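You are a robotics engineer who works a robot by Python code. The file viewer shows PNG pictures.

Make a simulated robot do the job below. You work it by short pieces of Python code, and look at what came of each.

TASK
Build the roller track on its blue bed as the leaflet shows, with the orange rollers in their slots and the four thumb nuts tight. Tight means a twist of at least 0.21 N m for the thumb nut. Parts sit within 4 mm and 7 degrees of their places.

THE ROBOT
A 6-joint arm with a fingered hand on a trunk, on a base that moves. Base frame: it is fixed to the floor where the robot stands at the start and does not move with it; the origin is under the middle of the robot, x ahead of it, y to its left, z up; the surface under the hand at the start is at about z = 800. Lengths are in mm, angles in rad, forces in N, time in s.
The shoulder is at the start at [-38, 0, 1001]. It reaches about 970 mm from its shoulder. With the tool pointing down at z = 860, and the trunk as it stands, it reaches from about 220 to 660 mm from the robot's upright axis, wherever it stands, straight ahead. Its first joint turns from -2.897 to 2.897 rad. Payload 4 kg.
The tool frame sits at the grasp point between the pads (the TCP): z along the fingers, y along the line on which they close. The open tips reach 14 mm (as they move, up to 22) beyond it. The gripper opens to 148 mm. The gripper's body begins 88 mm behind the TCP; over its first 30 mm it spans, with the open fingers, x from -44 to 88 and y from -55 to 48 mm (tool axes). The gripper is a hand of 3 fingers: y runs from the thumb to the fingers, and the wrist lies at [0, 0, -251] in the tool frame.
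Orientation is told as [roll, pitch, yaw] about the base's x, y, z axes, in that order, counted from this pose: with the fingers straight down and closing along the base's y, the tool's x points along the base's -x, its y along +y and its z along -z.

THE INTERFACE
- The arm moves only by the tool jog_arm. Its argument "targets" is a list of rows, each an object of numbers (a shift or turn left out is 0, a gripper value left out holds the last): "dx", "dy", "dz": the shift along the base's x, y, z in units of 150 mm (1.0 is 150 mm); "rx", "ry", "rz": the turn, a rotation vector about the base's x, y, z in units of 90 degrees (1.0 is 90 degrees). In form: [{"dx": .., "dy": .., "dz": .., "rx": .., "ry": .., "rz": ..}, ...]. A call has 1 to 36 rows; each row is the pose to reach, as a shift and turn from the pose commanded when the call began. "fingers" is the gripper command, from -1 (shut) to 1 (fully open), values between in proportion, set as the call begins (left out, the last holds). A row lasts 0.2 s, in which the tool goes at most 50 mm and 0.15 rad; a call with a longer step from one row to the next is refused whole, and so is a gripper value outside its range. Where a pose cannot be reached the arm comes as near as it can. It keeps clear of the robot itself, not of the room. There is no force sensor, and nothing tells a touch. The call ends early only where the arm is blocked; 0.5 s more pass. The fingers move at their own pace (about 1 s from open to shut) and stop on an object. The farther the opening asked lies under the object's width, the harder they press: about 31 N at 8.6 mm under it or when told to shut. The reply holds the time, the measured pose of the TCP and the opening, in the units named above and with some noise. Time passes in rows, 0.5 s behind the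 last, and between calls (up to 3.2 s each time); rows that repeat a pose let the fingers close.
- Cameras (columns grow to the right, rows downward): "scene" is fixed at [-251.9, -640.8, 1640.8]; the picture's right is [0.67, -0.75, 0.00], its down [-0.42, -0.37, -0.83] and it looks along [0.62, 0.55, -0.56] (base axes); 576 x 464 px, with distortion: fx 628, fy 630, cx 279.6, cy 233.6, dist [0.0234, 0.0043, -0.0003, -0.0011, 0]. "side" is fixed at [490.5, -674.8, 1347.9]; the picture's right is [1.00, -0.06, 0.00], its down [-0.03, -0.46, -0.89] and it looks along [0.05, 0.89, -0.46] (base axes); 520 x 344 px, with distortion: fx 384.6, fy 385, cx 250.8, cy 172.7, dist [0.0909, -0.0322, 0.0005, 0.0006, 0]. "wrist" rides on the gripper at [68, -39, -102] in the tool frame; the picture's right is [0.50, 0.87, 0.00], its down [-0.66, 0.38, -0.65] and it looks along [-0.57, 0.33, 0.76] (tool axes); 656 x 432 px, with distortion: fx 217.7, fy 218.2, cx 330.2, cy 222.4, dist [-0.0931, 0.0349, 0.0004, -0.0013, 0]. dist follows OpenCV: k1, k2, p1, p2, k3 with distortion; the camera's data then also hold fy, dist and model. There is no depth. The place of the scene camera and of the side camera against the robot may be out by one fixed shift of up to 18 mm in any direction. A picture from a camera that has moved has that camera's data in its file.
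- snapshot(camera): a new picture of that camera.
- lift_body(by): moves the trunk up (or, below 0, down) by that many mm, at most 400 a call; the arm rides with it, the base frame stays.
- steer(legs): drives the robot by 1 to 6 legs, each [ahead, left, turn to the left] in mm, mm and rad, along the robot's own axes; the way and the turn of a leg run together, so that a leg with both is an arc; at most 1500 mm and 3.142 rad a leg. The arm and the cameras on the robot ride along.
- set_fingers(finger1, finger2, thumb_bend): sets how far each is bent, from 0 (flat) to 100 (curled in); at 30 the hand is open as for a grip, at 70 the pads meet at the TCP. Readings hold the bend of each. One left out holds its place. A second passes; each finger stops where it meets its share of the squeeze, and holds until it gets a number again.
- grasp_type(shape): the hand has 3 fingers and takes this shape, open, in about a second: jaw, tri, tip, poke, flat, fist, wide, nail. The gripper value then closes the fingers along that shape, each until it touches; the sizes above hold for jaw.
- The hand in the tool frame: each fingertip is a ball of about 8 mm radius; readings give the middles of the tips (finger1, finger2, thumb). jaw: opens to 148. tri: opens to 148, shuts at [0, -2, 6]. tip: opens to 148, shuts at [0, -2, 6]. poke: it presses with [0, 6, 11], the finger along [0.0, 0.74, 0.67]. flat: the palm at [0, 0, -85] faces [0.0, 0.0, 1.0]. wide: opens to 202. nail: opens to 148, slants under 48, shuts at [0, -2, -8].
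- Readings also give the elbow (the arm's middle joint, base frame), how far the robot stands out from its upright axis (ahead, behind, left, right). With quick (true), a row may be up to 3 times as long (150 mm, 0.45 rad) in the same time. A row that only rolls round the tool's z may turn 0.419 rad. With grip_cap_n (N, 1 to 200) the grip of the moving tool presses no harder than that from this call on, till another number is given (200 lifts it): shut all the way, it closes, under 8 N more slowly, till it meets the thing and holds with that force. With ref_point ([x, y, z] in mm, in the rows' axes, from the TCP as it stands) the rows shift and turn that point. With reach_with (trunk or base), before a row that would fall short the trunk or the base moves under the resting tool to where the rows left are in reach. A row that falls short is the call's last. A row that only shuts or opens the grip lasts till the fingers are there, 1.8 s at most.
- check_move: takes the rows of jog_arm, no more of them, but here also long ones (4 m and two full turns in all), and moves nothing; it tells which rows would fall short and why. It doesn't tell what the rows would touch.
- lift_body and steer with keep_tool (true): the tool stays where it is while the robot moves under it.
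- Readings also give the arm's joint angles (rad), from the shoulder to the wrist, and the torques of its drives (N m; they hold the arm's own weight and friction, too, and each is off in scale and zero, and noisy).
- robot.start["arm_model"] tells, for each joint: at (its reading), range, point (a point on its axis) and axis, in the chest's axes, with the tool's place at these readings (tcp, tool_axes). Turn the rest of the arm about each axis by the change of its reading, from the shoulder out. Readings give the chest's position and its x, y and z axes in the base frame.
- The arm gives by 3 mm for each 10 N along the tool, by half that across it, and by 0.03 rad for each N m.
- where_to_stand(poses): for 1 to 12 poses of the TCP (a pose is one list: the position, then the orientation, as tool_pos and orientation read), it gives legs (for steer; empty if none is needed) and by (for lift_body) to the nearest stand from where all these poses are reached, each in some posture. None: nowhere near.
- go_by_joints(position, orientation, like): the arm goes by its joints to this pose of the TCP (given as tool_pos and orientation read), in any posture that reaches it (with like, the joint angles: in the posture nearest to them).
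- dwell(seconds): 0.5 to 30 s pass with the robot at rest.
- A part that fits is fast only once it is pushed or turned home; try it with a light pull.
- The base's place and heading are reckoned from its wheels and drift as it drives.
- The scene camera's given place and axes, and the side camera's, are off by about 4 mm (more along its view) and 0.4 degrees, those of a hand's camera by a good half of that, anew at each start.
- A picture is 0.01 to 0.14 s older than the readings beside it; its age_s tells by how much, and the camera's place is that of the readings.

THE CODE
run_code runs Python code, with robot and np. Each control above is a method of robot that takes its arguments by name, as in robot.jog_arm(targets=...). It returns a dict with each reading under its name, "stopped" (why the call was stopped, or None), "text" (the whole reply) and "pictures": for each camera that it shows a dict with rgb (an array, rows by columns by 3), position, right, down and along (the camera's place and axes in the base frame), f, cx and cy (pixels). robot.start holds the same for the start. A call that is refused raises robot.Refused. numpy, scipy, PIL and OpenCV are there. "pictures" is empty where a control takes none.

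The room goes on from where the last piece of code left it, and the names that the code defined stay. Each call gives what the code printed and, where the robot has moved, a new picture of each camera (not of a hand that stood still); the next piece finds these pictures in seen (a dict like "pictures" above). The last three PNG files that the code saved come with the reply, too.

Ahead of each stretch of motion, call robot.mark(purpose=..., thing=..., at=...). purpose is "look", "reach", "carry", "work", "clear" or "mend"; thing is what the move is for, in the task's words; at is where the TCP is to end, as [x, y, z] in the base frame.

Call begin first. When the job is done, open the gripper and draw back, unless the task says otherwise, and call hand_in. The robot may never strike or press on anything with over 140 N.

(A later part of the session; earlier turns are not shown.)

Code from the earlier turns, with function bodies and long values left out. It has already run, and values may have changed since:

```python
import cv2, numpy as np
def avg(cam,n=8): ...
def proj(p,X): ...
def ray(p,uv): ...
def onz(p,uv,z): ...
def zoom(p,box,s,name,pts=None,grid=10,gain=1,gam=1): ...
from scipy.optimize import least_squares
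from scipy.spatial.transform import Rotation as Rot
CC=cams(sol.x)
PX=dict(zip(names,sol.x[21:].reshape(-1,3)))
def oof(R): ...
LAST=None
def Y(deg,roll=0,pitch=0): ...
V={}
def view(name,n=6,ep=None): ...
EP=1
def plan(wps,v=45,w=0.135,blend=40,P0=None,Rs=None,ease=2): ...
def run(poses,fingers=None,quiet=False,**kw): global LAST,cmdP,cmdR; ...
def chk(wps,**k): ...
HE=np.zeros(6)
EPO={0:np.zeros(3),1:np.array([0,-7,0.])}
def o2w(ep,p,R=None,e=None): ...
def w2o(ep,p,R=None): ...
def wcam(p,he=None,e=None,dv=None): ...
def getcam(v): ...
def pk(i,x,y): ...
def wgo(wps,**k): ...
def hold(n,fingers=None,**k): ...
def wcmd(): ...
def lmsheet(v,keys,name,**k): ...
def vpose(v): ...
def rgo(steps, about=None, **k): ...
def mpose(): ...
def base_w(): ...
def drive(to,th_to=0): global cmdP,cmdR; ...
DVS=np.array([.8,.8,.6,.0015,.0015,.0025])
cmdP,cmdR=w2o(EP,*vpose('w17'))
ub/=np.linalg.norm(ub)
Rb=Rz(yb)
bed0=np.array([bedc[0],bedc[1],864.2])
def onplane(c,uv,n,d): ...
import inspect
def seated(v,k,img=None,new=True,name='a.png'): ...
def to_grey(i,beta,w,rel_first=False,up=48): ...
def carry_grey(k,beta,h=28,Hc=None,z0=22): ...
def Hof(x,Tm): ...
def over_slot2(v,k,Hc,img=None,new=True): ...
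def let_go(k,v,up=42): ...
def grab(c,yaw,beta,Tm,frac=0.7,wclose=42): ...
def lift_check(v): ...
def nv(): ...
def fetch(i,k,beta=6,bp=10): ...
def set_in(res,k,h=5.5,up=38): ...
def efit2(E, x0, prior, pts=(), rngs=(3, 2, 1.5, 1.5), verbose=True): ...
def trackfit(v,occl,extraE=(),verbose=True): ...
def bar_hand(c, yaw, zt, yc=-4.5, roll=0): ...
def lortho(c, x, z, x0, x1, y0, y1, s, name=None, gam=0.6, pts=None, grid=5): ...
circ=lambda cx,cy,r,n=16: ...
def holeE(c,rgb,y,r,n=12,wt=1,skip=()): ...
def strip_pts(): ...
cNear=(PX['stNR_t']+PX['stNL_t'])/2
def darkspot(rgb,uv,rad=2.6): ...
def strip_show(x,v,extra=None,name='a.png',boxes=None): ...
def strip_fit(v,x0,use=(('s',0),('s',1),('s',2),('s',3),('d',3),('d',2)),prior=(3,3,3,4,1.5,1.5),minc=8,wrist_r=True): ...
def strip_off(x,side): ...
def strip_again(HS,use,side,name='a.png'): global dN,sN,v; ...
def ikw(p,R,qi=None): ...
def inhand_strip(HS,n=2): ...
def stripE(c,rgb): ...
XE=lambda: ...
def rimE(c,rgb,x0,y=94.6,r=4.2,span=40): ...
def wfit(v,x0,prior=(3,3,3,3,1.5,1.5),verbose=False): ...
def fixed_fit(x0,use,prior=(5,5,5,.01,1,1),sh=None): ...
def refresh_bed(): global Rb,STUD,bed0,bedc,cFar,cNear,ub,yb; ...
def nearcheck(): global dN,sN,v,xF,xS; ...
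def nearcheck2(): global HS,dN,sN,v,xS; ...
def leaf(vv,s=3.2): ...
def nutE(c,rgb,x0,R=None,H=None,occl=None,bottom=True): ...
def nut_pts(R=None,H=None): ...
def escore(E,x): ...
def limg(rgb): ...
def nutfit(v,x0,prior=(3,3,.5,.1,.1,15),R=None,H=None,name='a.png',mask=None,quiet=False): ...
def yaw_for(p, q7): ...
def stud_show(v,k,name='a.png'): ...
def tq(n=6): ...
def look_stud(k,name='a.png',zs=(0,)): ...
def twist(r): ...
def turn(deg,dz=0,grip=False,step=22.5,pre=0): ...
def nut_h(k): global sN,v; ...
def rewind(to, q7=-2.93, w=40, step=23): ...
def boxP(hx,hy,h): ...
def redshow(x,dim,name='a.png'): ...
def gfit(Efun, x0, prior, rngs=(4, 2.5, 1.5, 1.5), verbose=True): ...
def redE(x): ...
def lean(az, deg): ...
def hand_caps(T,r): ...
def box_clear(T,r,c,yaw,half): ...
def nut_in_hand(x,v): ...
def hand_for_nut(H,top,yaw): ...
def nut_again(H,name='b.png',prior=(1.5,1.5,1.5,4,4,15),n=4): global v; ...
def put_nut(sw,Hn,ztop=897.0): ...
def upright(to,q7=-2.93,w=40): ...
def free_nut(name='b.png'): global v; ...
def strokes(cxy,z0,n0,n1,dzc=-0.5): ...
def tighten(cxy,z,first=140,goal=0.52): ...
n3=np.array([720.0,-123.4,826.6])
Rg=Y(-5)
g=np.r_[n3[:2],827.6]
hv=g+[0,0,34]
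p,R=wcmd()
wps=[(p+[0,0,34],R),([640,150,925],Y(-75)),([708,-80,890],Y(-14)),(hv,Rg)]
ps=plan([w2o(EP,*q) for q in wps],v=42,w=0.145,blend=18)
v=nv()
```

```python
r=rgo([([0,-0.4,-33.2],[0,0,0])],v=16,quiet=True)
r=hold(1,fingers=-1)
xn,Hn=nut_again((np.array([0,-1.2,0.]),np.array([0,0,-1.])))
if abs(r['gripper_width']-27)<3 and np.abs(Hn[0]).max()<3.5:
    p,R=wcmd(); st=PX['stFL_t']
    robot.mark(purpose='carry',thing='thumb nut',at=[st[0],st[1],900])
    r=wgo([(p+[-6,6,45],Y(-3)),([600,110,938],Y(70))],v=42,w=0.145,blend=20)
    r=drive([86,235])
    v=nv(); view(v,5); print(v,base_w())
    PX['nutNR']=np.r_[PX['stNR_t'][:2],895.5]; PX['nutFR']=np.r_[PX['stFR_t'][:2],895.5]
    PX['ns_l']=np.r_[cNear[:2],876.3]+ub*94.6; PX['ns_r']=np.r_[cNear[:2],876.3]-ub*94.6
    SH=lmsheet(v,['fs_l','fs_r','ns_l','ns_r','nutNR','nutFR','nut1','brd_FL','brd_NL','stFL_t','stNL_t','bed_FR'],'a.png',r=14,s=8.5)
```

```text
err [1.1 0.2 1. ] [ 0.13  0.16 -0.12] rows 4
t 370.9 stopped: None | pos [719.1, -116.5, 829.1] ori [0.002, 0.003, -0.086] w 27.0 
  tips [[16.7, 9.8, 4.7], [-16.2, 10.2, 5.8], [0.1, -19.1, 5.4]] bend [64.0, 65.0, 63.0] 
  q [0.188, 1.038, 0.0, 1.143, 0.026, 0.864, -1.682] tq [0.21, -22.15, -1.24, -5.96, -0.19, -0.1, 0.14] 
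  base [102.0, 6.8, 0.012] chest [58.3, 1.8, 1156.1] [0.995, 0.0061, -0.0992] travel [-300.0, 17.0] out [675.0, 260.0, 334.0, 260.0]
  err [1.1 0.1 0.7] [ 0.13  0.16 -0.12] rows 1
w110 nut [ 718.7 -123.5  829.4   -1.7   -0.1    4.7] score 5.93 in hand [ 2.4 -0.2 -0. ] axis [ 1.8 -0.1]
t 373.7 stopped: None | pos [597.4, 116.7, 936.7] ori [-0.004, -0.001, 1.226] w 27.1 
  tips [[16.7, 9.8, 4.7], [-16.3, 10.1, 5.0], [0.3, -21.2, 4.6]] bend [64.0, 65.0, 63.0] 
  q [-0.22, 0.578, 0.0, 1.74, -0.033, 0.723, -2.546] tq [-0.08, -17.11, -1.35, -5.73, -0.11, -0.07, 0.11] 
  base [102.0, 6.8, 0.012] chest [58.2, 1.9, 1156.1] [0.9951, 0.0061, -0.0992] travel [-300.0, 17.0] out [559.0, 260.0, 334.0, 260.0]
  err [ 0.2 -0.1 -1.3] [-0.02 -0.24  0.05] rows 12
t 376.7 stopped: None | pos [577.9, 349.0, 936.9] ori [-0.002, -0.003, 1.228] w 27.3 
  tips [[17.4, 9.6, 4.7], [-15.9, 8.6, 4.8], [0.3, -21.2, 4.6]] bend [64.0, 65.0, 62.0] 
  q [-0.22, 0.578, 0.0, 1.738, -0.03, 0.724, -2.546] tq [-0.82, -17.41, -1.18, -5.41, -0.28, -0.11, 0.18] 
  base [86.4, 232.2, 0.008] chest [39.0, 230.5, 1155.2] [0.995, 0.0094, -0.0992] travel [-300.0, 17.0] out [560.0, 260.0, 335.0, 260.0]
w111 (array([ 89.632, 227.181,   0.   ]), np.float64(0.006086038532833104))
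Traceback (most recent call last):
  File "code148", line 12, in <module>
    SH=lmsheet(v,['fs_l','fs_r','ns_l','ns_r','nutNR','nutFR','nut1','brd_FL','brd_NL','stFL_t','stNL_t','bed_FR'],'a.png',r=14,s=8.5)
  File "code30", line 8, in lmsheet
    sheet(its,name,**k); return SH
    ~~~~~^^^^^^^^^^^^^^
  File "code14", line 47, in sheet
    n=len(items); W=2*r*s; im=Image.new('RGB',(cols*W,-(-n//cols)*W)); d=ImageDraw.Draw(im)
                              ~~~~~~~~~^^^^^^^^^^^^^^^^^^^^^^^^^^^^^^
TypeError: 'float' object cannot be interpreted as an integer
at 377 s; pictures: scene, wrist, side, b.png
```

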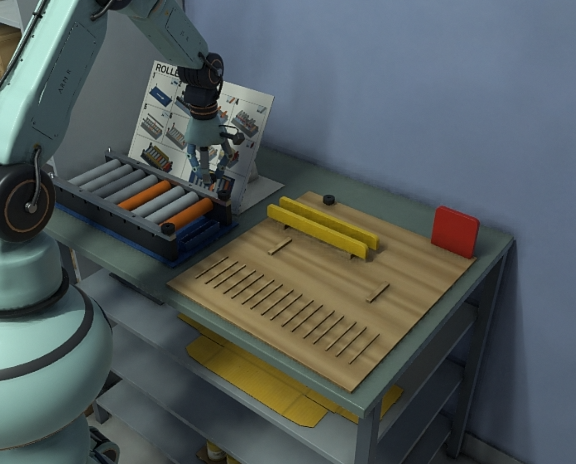

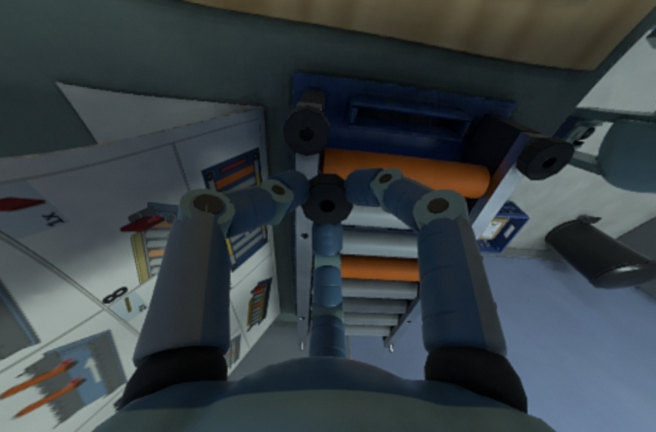

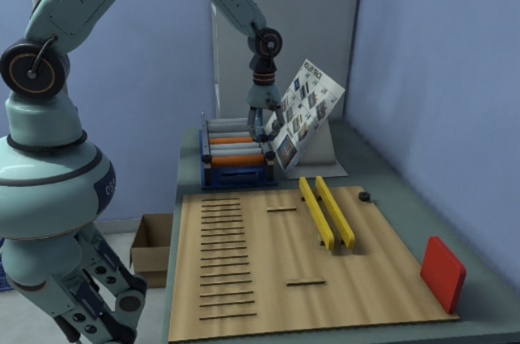

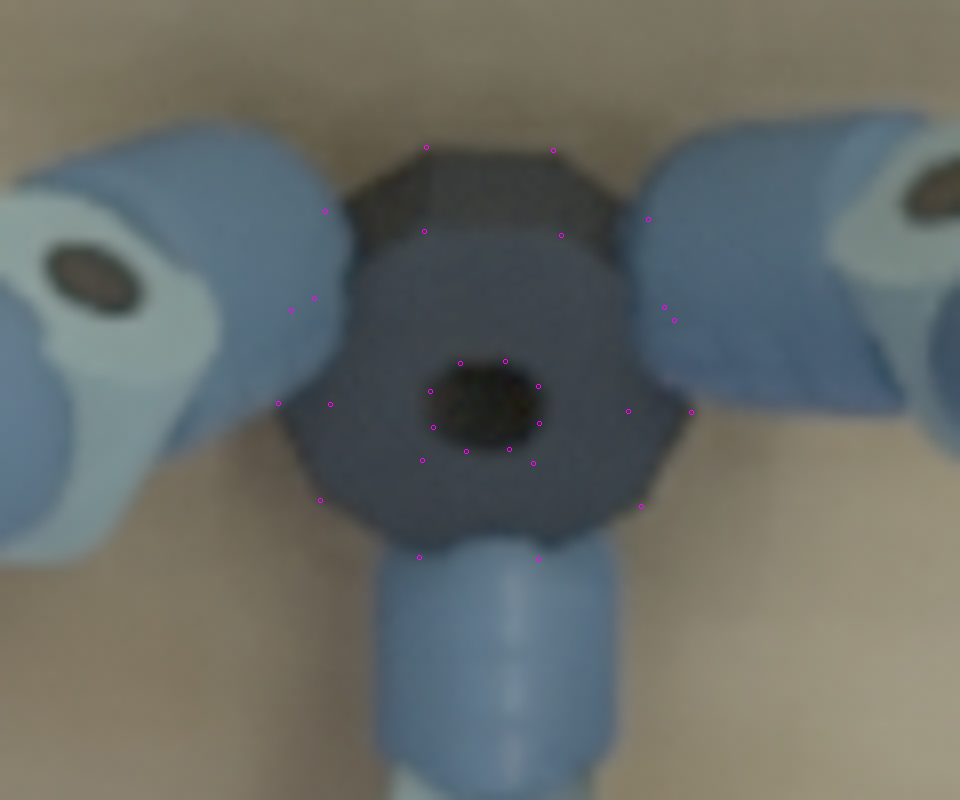

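```python
SH=lmsheet(v,['fs_l','fs_r','ns_l','ns_r','nutNR','nutFR','brd_NL','stFL_t','stNL_t','bed_FR','bed_NR'],'a.png',r=20,s=6)
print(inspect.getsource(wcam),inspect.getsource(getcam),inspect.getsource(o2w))
```

```text
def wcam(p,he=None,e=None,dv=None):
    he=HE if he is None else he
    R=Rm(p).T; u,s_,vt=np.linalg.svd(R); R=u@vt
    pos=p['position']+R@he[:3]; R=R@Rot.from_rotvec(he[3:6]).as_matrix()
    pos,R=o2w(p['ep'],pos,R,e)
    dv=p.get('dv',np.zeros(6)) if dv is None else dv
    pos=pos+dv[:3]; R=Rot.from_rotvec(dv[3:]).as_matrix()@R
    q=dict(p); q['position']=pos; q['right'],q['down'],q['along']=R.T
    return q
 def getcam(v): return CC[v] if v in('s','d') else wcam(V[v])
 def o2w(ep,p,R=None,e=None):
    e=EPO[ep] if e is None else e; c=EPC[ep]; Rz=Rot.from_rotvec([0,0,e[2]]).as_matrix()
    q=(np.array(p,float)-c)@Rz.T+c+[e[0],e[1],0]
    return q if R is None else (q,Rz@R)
at 377 s; pictures: a.png
```

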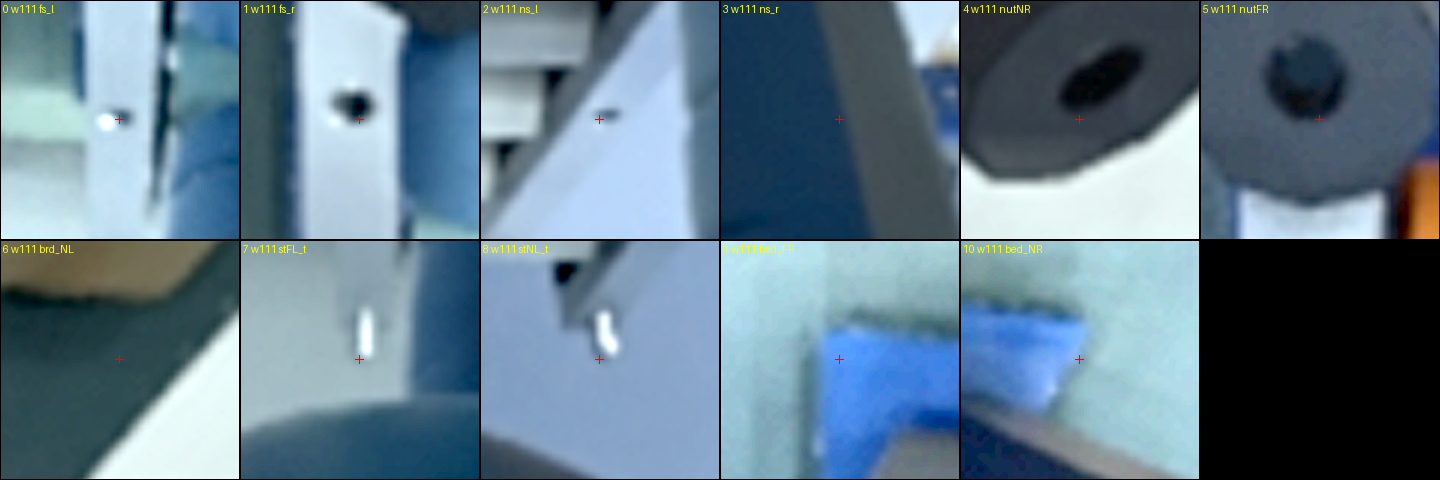

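```python
def fit_ep(obs):
    # obs: (view, world point, uv); refits only the present stand's drift
    vs=sorted({o[0] for o in obs})
    def f(x):
        cs={vv:wcam(V[vv],HE,x[:3],x[3+6*i:9+6*i]) for i,vv in enumerate(vs)}
        return np.concatenate([(proj(cs[vv],P)-uv)/.4 for vv,P,uv in obs]+[(x[3:].reshape(-1,6)/DVS).ravel()])
    s=least_squares(f,np.r_[EPO[EP],np.zeros(6*len(vs))],loss='soft_l1',x_scale=np.r_[1,1,.002,np.tile([1,1,1,.002,.002,.002],len(vs))])
    print('was',EPO[EP][:2],np.degrees(EPO[EP][2]),'now',s.x[:2],np.degrees(s.x[2]),'res px',np.round(s.fun[:2*len(obs)]*.4,1),'dv',np.round(s.x[3:].reshape(-1,6)[:,:3],1))
    EPO[EP]=s.x[:3]
    for i,vv in enumerate(vs): V[vv]['dv']=s.x[3+6*i:9+6*i]
keys=[it[0].split()[2] for it in SH[0]]
picks={0:(120,118),1:(353,105),2:(607,115),4:(1101,77),5:(1305,78),7:(366,359),8:(610,356),9:(819,327),10:(1088,321)}
OB6=[(v,PX[keys[i]],pk(i,*xy)) for i,xy in picks.items()]
fit_ep(OB6); print(base_w(),wcmd()[0],vpose(v)[0])
st=PX['stFL_t']; y0,q,e=yaw_for(np.r_[st[:2],900],-2.93); print(y0,q,e)
n1=PX['nut1']; sh=o2w(EP,np.array(LAST['chest position'])+30*np.array(LAST['chest axes'][0])); print(sh,np.linalg.norm((n1-sh)[:2]))
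for L in(9,10,11,12):
    Rg=lean(-3,L)@Y(-33); print(L,ikw(np.r_[n1[:2],821]-Rg@[0,-1,6],Rg,np.array([0,1.3,.5,0,1,-1.1])))
```

```text
was [ 3.232 -5.019] -0.19558920971926394 now [0.242 3.374] -0.6364508015452324 res px [ 0.1 -0.3  0.  -0.2  0.2 -0.2 -0.  -0.1 -0.5  0.4 -0.5  0.  -0.3  0.2  0.8  0.1  0.3 -0.1] dv [[ 0.  -0.  -0.2]]
(array([ 86.642, 235.574,   0.   ]), np.float64(-0.0016084477901133643)) [580.622 347.325 938.127] [580.532 347.13  937.782]
124.15643512903475 [-0.785  1.17   0.692 -0.075  1.21  -1.544] 2.8579227488942915e-13
[  69.078  234.351 1152.224] 768.8738027540793
9 (array([ 0.052,  1.479,  0.211,  0.006,  1.173, -1.05 ]), np.float64(5.9477202446819115))
10 (array([ 0.052,  1.479,  0.211,  0.006,  1.166, -1.05 ]), np.float64(3.199744677997395))
11 (array([ 0.052,  1.48 ,  0.211,  0.006,  1.158, -1.05 ]), np.float64(0.45447377294311114))
12 (array([ 0.052,  1.386,  0.409,  0.007,  1.037, -1.05 ]), np.float64(2.427344600674396e-13))
at 377 s; pictures: none, as the robot has not moved
```

```python
print([np.round(onz(CC['d'],u,804)) for u in((183,127),(345,121))],[np.round(onz(CC['s'],u,804)) for u in((17,207),(50,192))])
xn,Hn=nut_again(Hn)
hv,Rh=hand_for_nut((Hn[0],np.array([0,0,-1.])),np.r_[st[:2],937],y0)
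wps=[(hv+[2,-40,2],Y(y0-6)),(hv,Y(y0))]; print(chk([w2o(EP,*q) for q in wps]))
r=wgo(wps,v=42,blend=20,ease=3)
xn,Hn=nut_again(Hn); stud_show(v,'FL')
```

```text
[array([304., 785., 804.]), array([962., 812., 804.])] [array([306., 771., 804.]), array([402., 776., 804.])]
w112 nut [580.9 345.2 937.4   0.1   1.1   8.1] score 7.27 in hand [ 1.9 -1.   0.7] axis [ 0.6 -0.7]
every row is in reach
t 379.8 stopped: None | pos [558.6, 732.7, 937.6] ori [0.001, 0.001, 2.176] w 27.1 
  tips [[18.4, 9.2, 5.2], [-15.9, 8.6, 4.8], [0.3, -21.2, 4.6]] bend [64.0, 65.0, 62.0] 
  q [-0.794, 1.115, 0.0, 0.698, -0.077, 1.262, -2.923] tq [-2.08, -23.61, -1.19, -6.55, -0.09, -0.19, 0.17] 
  base [86.4, 232.3, 0.008] chest [39.1, 230.1, 1155.2] [0.995, 0.0094, -0.0992] travel [-300.0, 17.0] out [579.0, 260.0, 553.0, 260.0]
  err [-2.   0.1 -0.1] [-0.08  0.01 -0.12] rows 13
w113 nut [566.8 730.2 937.2   0.5   1.6  24.2] score 7.56 in hand [ 2.1 -1.2  0.7] axis [ 1.8 -0.2]
stud in bed [ 90.342 205.3    25.28 ]
at 380 s; pictures: scene, wrist, side, b.png, a.png
```

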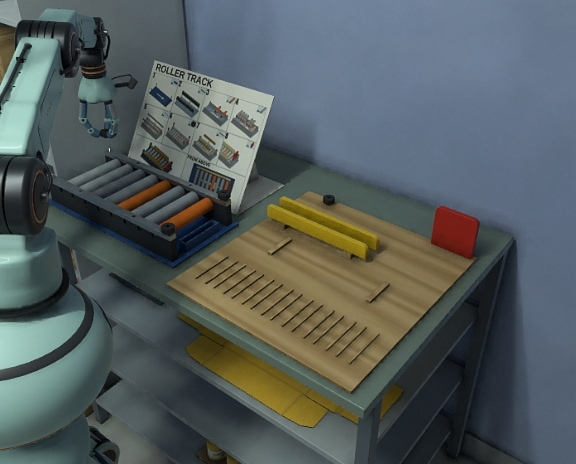

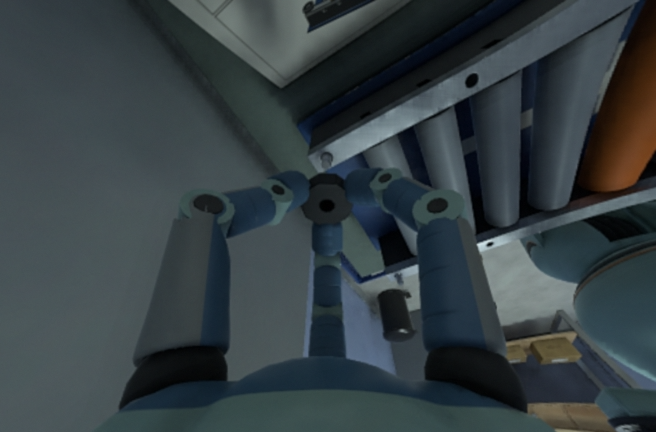

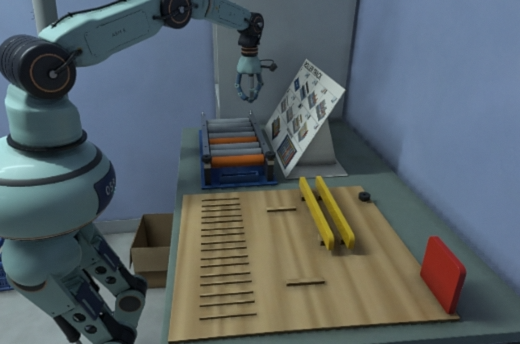

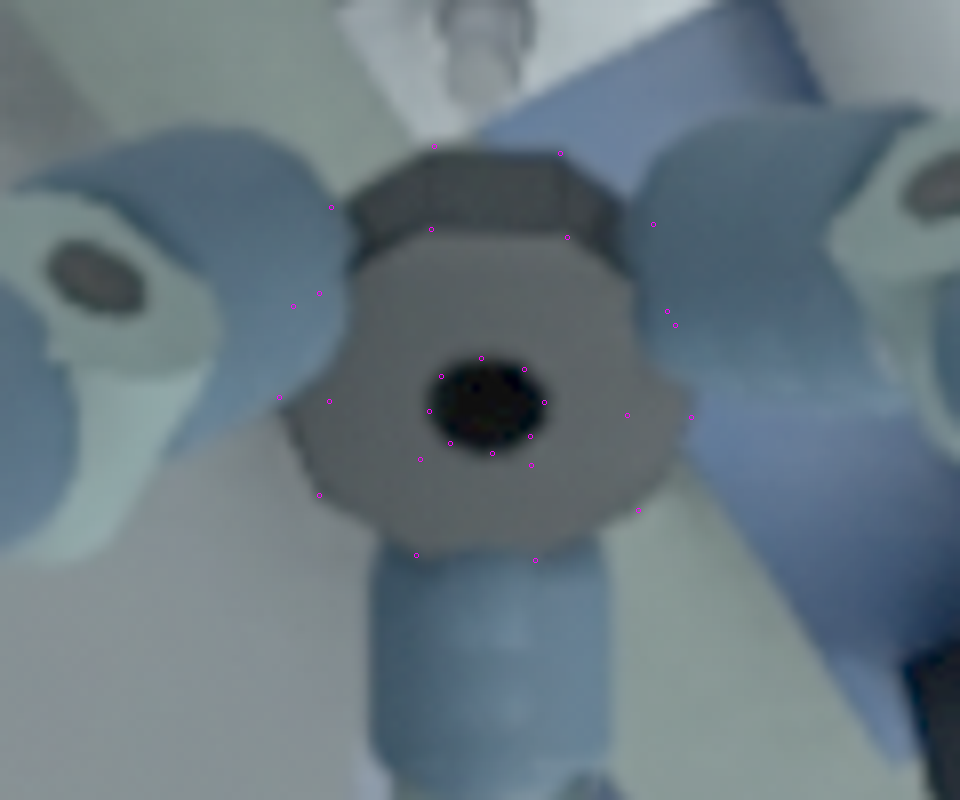

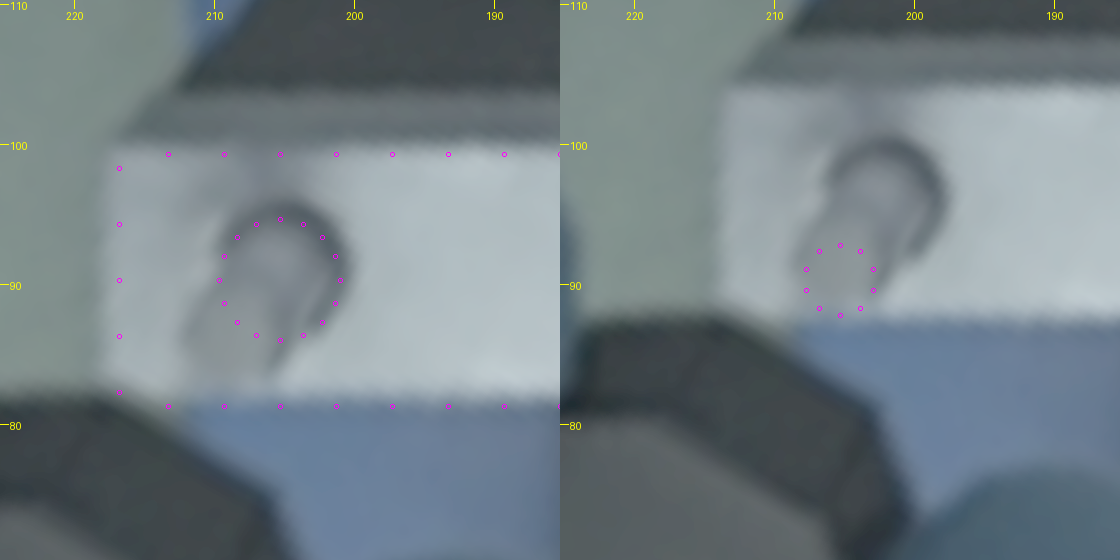

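```python
import inspect
sN=avg('scene',8); dN=avg('side',8)
zoom(sN,(0,0,576,464),2,'a.png',grid=40)
zoom(dN,(0,0,520,344),2.2,'b.png',grid=40)
zoom(V['w113'],(0,0,656,432),1.8,'c.png',grid=40)
```

```text
at 380 s; pictures: a.png, b.png, c.png
```

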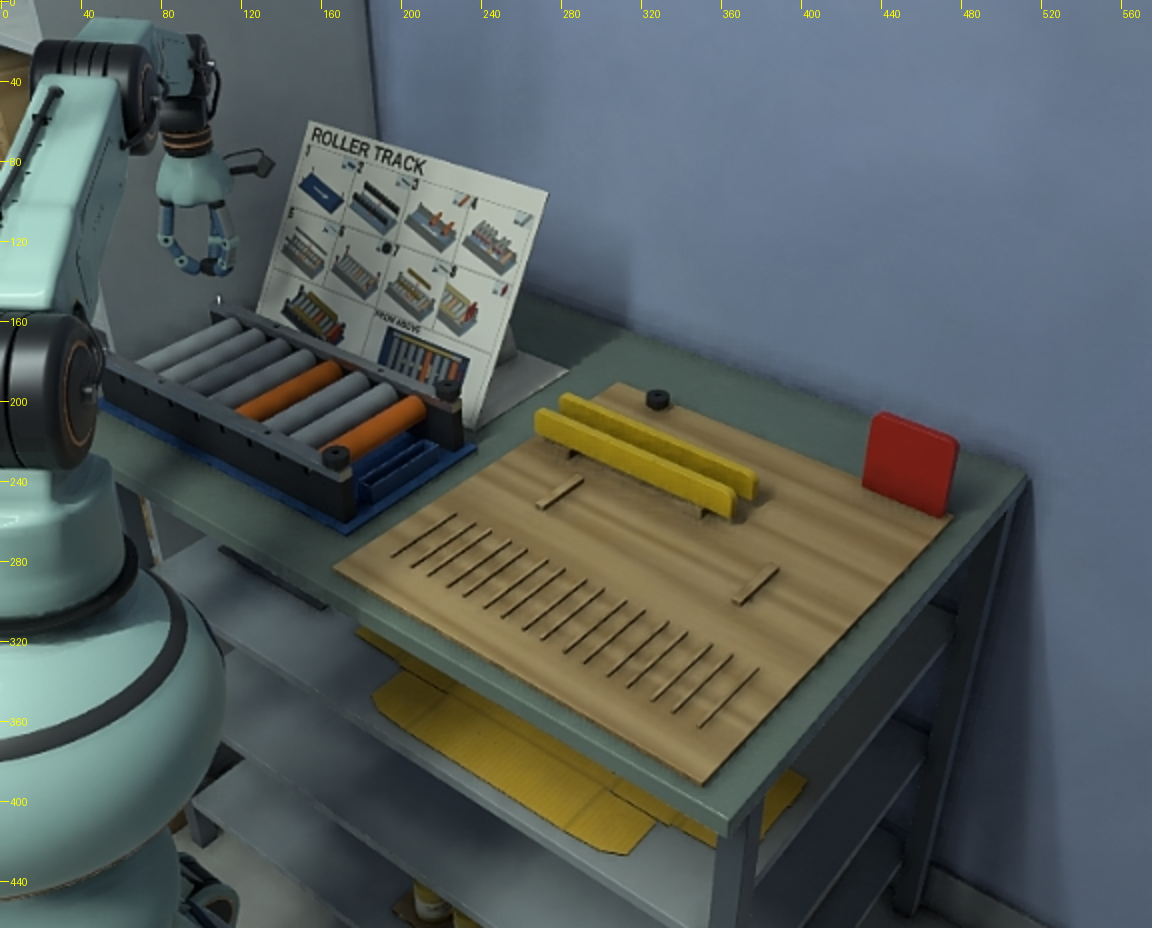

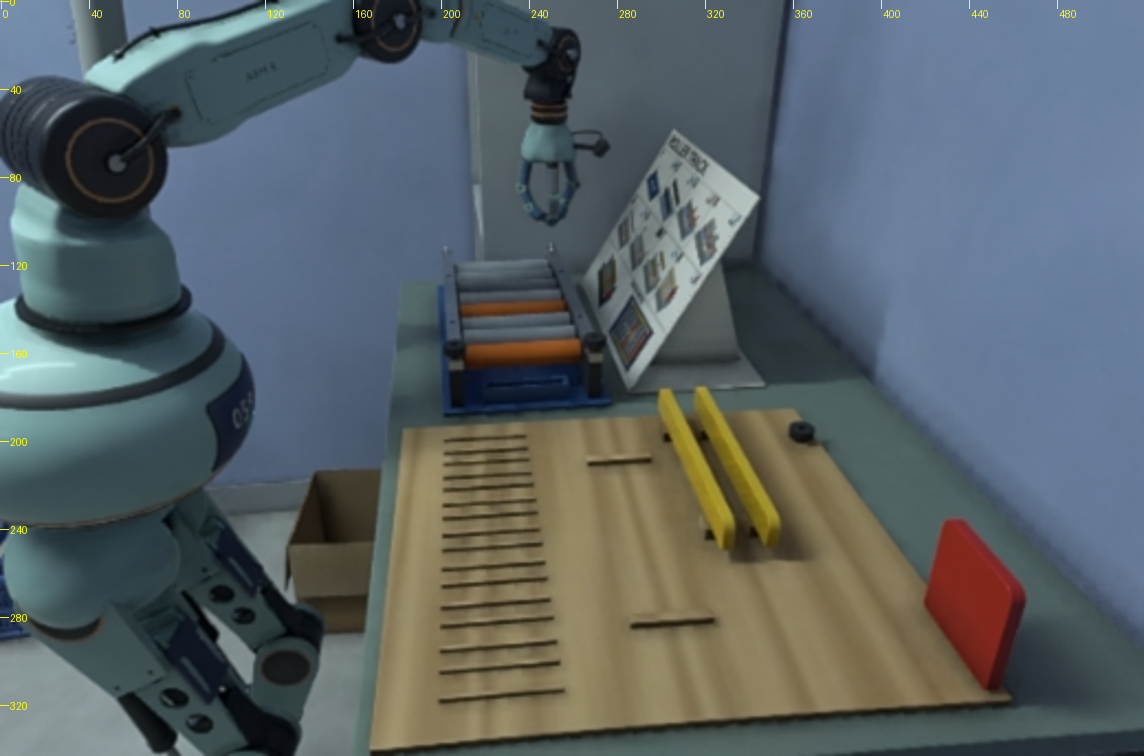

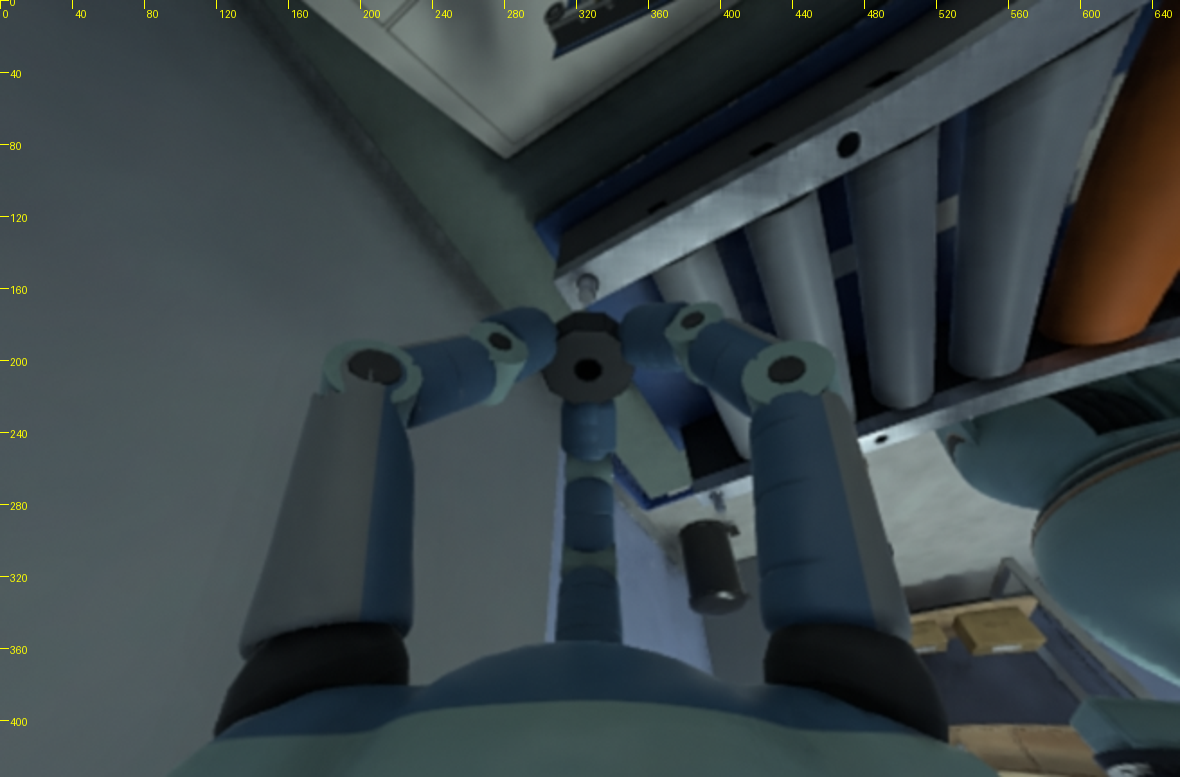

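```python
i1=zoom(sN,(150,0,230,90),7,'a.png',grid=10,gain=1.5)
i2=zoom(dN,(190,0,380,140),6,'b.png',grid=10,gain=1.5)
i3=zoom(V['w113'],(100,0,420,380),3,'c.png',grid=20,gain=2)
```

```text
at 380 s; pictures: a.png, b.png, c.png
```

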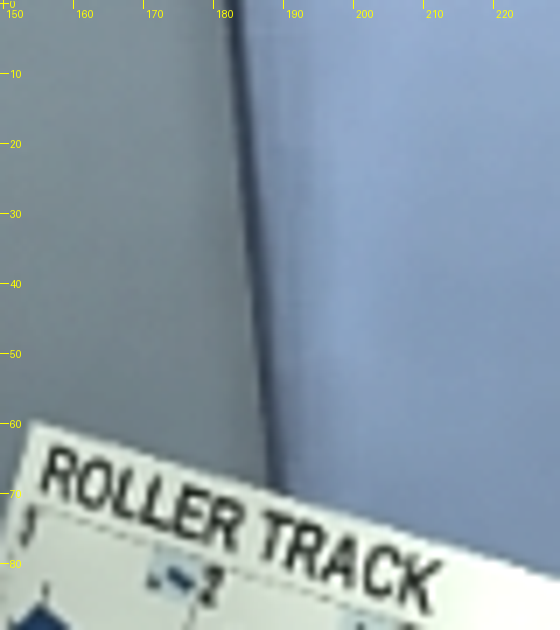

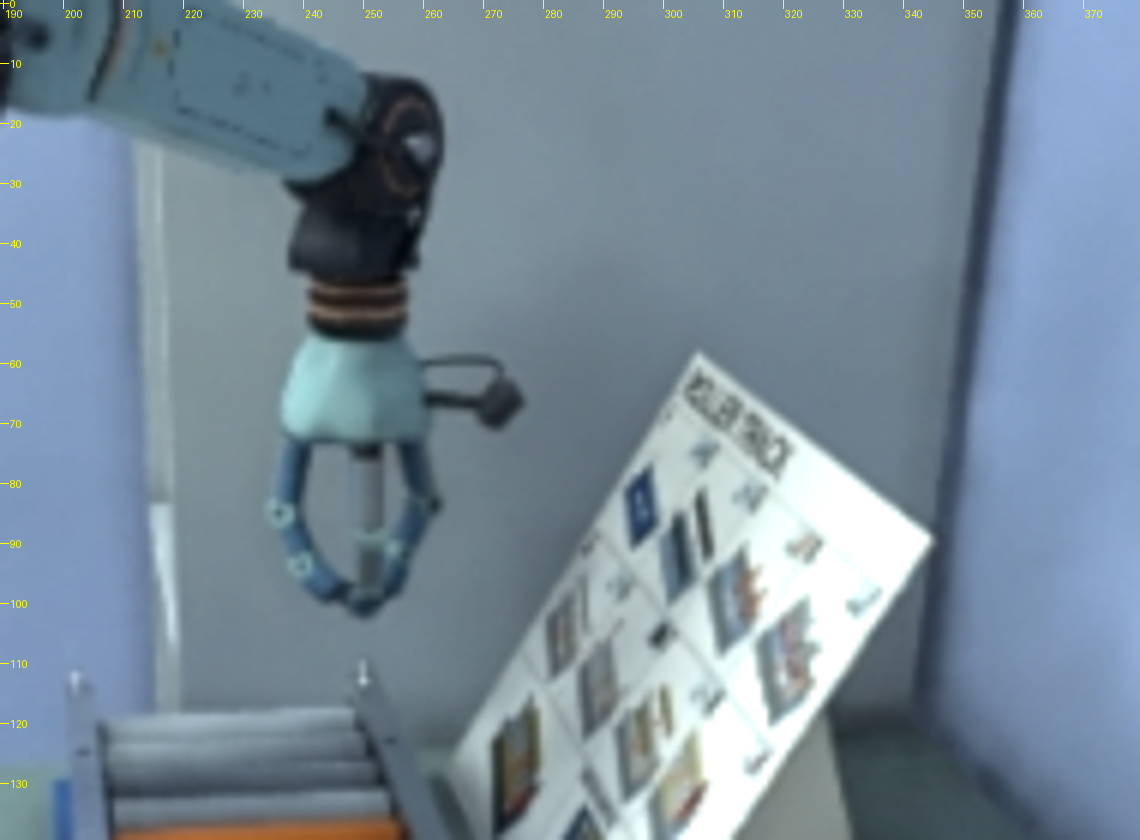

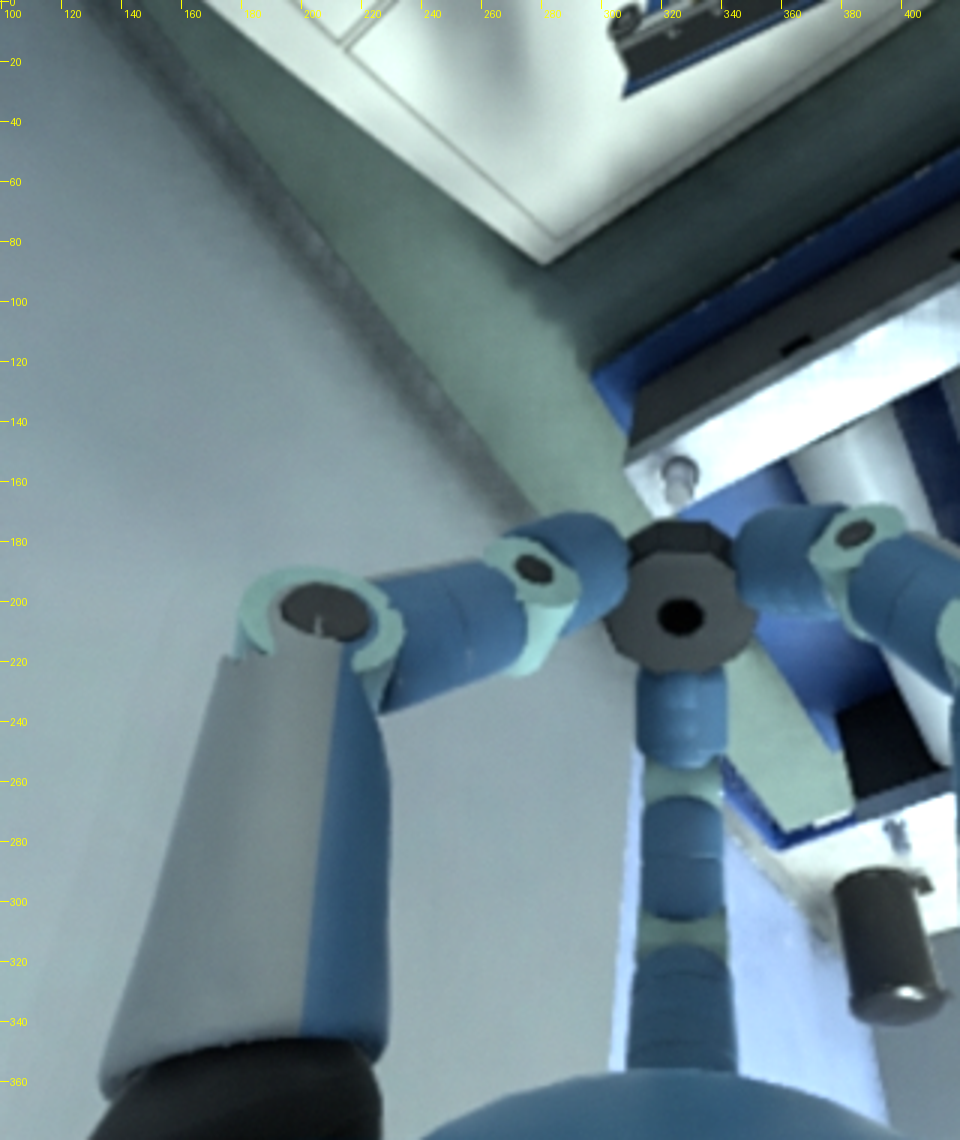

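```python
def vline(obs):
    A=[];b=[]
    for c,uv in obs:
        d=ray(c,np.array(uv,float)); n=np.array([-d[1],d[0]]); n/=np.linalg.norm(n); A.append(n); b.append(n@c['position'][:2])
    x=np.linalg.lstsq(np.array(A),np.array(b),rcond=None)[0]; return x,np.array(A)@x-b
cs,cd,cw=getcam('s'),getcam('d'),getcam('w113')
print('back',vline([(cs,(182,2)),(cs,(187,65)),(cd,(355.3,2)),(cd,(342.5,110))]))
print('front',vline([(cd,(211.5,25)),(cd,(215.3,115)),(cw,(311,255)),(cw,(302.5,352))]))
for uv in [(140,0),(200,80),(255,150),(275,170),(360,276)]:
    print(uv,onz(cw,np.array(uv,float),804))
for uv in [(150,0),(210,78),(262,148)]:
    print(uv,onz(cw,np.array(uv,float),804))
zoom(sN,(30,100,130,220),8,'a.png',grid=10,gain=1.5)
```

```text
back (array([955.604, 844.966]), array([ 1.072, -1.078, -0.846,  0.851]))
front (array([433.049, 822.063]), array([ 1.05 , -1.055, -0.673,  0.677]))
(140, 0) [719.632 816.299 804.   ]
(200, 80) [663.391 816.077 804.   ]
(255, 150) [583.974 812.087 804.   ]
(275, 170) [553.162 806.059 804.   ]
(360, 276) [309.799 789.567 804.   ]
(150, 0) [716.762 809.403 804.   ]
(210, 78) [660.255 806.407 804.   ]
(262, 148) [582.28  803.594 804.   ]
at 380 s; pictures: a.png
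```

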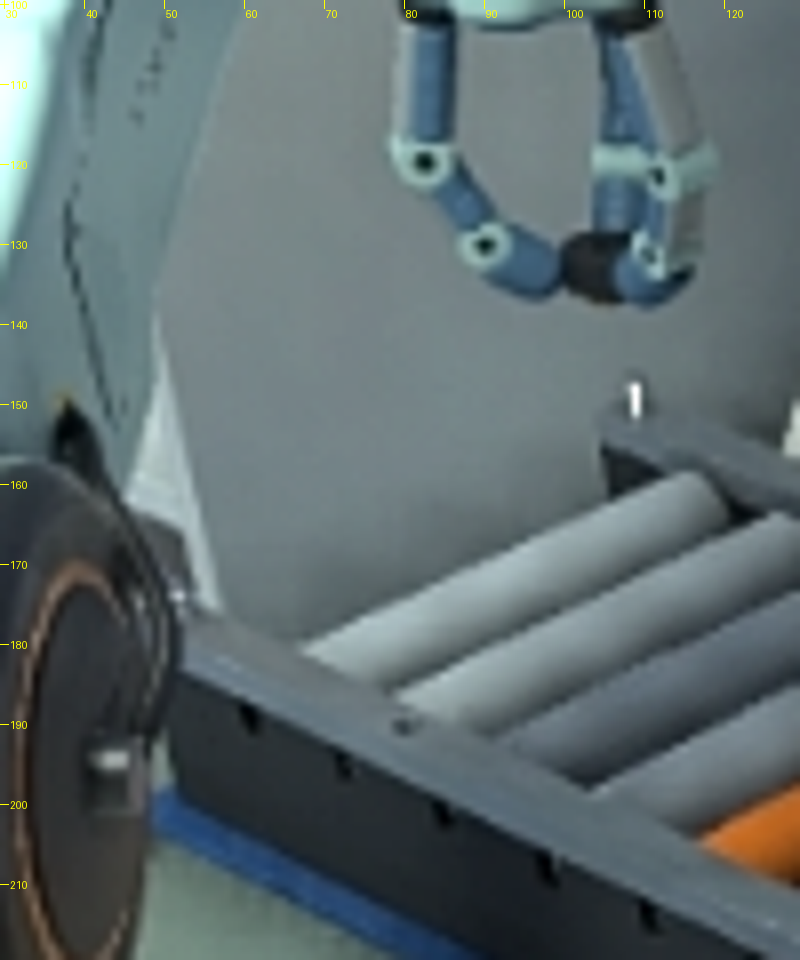

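```python
print('front',vline([(cd,(211.5,25)),(cd,(215.3,115)),(cw,(311,255)),(cw,(302.5,352)),(cs,(49.5,141)),(cs,(56.5,175))]))
sw=bed0+Rb@np.array([90.9,205.1,0]); print(sw,PX['stFL_t'],Hn)
robot.mark(purpose='carry',thing='third thumb nut onto the far-left stud',at=[float(x) for x in w2o(EP,np.r_[sw[:2],897])])
r=put_nut(sw,Hn)
x,H2=nut_again(Hn); print(x,H2,mpose()[0],r['joint torques'])
```

```text
front (array([441.308, 812.481]), array([-6.862, -8.953,  3.1  ,  4.381,  7.7  ,  5.46 ]))
[568.876 729.414 864.2  ] [568.304 729.571 889.48 ] (array([ 2.119, -1.22 ,  0.663]), array([ 0.031, -0.004, -1.   ]))
shift [ 2.074 -0.791  0.   ] tilt [-1.272 -1.159  0.   ]
  err [-1.1 -1.  -2.4] [-0.15  0.19 -0.12] rows 5
left [-0.813  1.881  0.   ] 910.172580222662
t 382.8 stopped: None | pos [560.9, 732.4, 899.2] ori [-0.004, 0.027, 2.177] w 27.2 
  tips [[16.5, 8.6, 4.6], [-15.9, 8.6, 4.8], [0.3, -21.2, 4.6]] bend [64.0, 65.0, 62.0] 
  q [-0.796, 1.175, 0.0, 0.688, -0.105, 1.215, -2.906] tq [-1.81, -21.4, -1.36, -6.34, -0.35, -0.28, 0.1] 
  base [86.4, 232.4, 0.008] chest [38.7, 230.0, 1155.2] [0.995, 0.0094, -0.0989] travel [-300.0, 17.0] out [580.0, 260.0, 558.0, 260.0]
  err [-1.4 -0.3  0.4] [ 0.12  0.1  -0.06] rows 6
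w114 nut [568.7 729.5 900.7  -0.1   1.6  24.4] score 7.52 in hand [ 2.5 -0.9 -0.2] axis [3.  0.2]
[568.68  729.545 900.745  -0.079   1.612  24.357] (array([ 2.516, -0.931, -0.217]), array([ 0.053,  0.003, -0.999])) [566.502 731.1   900.461] [-1.81, -21.4, -1.36, -6.34, -0.35, -0.28, 0.1]
at 383 s; pictures: scene, wrist, side, b.png
```

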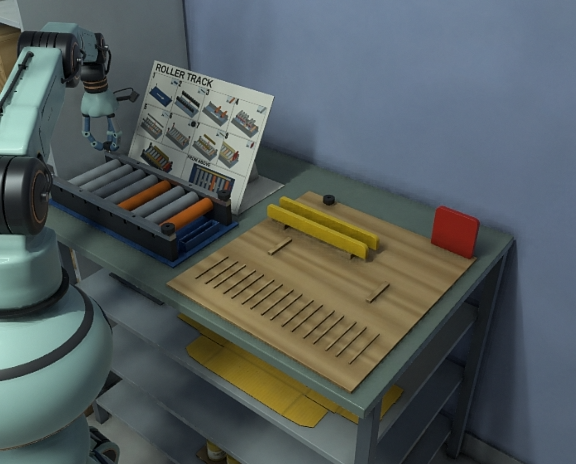

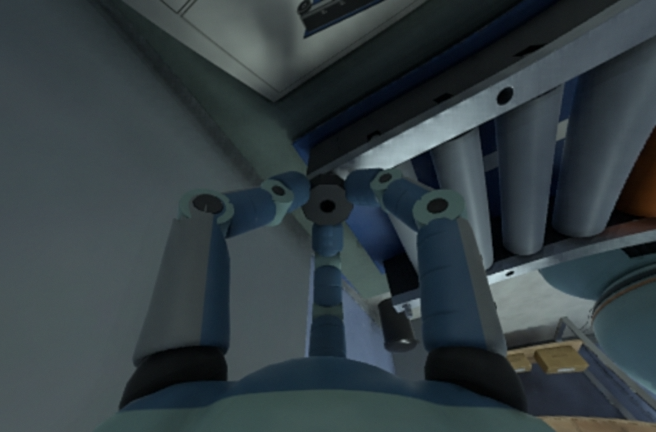

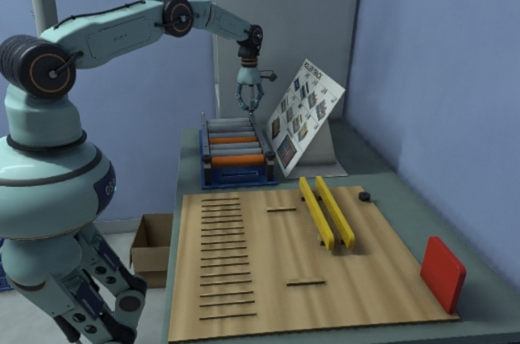

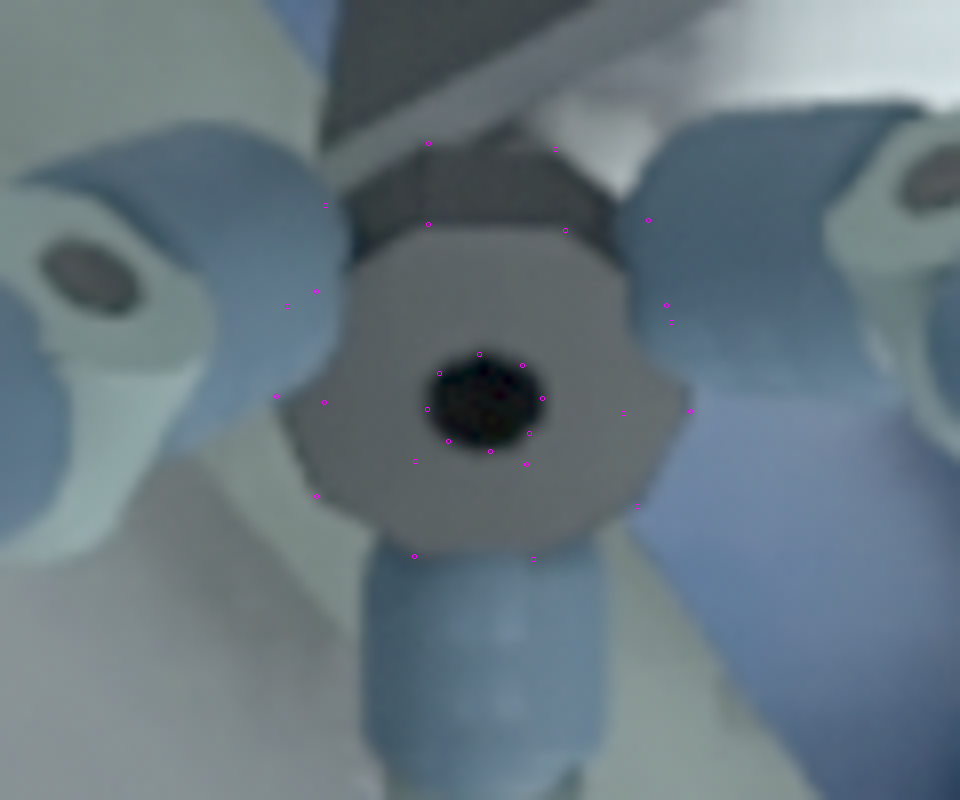

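```python
def turn_to(deg,to,grip=False,step=21,level=True):
    p,R=wcmd(); y0=np.degrees(oof(R)[2]); tilt=Rot.from_matrix(R@Y(y0).T).as_rotvec(); n=int(np.ceil(deg/step)); ps=[(cmdP.copy(),cmdR.copy())] if grip else []
    for i in range(1,n+1):
        f=min(1,i/4); ps.append(w2o(EP,p+(np.array(to)-p)*np.array([i/n,i/n,f]),Rot.from_rotvec(tilt*(1-f*level)).as_matrix()@Y(y0-deg*i/n)))
    r=run(ps,-1 if grip else None,quiet=True,quick=True); m=mpose()
    print('   q7 %.2f tq'%r['joint angles'][6],r['joint torques'],'p',np.round(m[0],1),'cmd',np.round(wcmd()[0],1),'tips',r['fingertips'],'twist',np.round(twist(r),1)); return r
print(wcmd()[0],np.degrees(oof(wcmd()[1])),mpose()[0])
robot.mark(purpose='work',thing='screw down the third thumb nut',at=[float(x) for x in w2o(EP,np.r_[568.5,730.8,896])])
p,R=wcmd()
r=turn_to(180,[569.0,731.0,p[2]-1.6])
x,H2=nut_again(Hn,prior=(2,2,1.5,3,3,20)); print(x,H2)
```

```text
[568.052 730.789 898.795] [ -0.245   1.703 124.153] [566.502 731.1   900.461]
  err [ 0.9 -2.4  2. ] [-0.14 -0.1  -0.25] rows 9
   q7 0.21 tq [-5.03, -20.5, -1.3, -4.97, 0.9, 0.33, 0.2] p [571.3 729.4 899.1] cmd [569.  731.  897.2] tips [[16.9, 9.7, 3.5], [-15.9, 8.6, 4.8], [-0.1, -20.2, 4.1]] twist 0.3
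w115 nut [569.4 730.  899.5  -2.9   0.4  25.5] score 6.00 in hand [ 1.6 -1.2 -0.5] axis [-0.1 -2.8]
[569.4   730.035 899.533  -2.91    0.376  25.534] (array([ 1.617, -1.198, -0.475]), array([-0.001, -0.049, -0.999]))
at 385 s; pictures: scene, wrist, side, b.png
```

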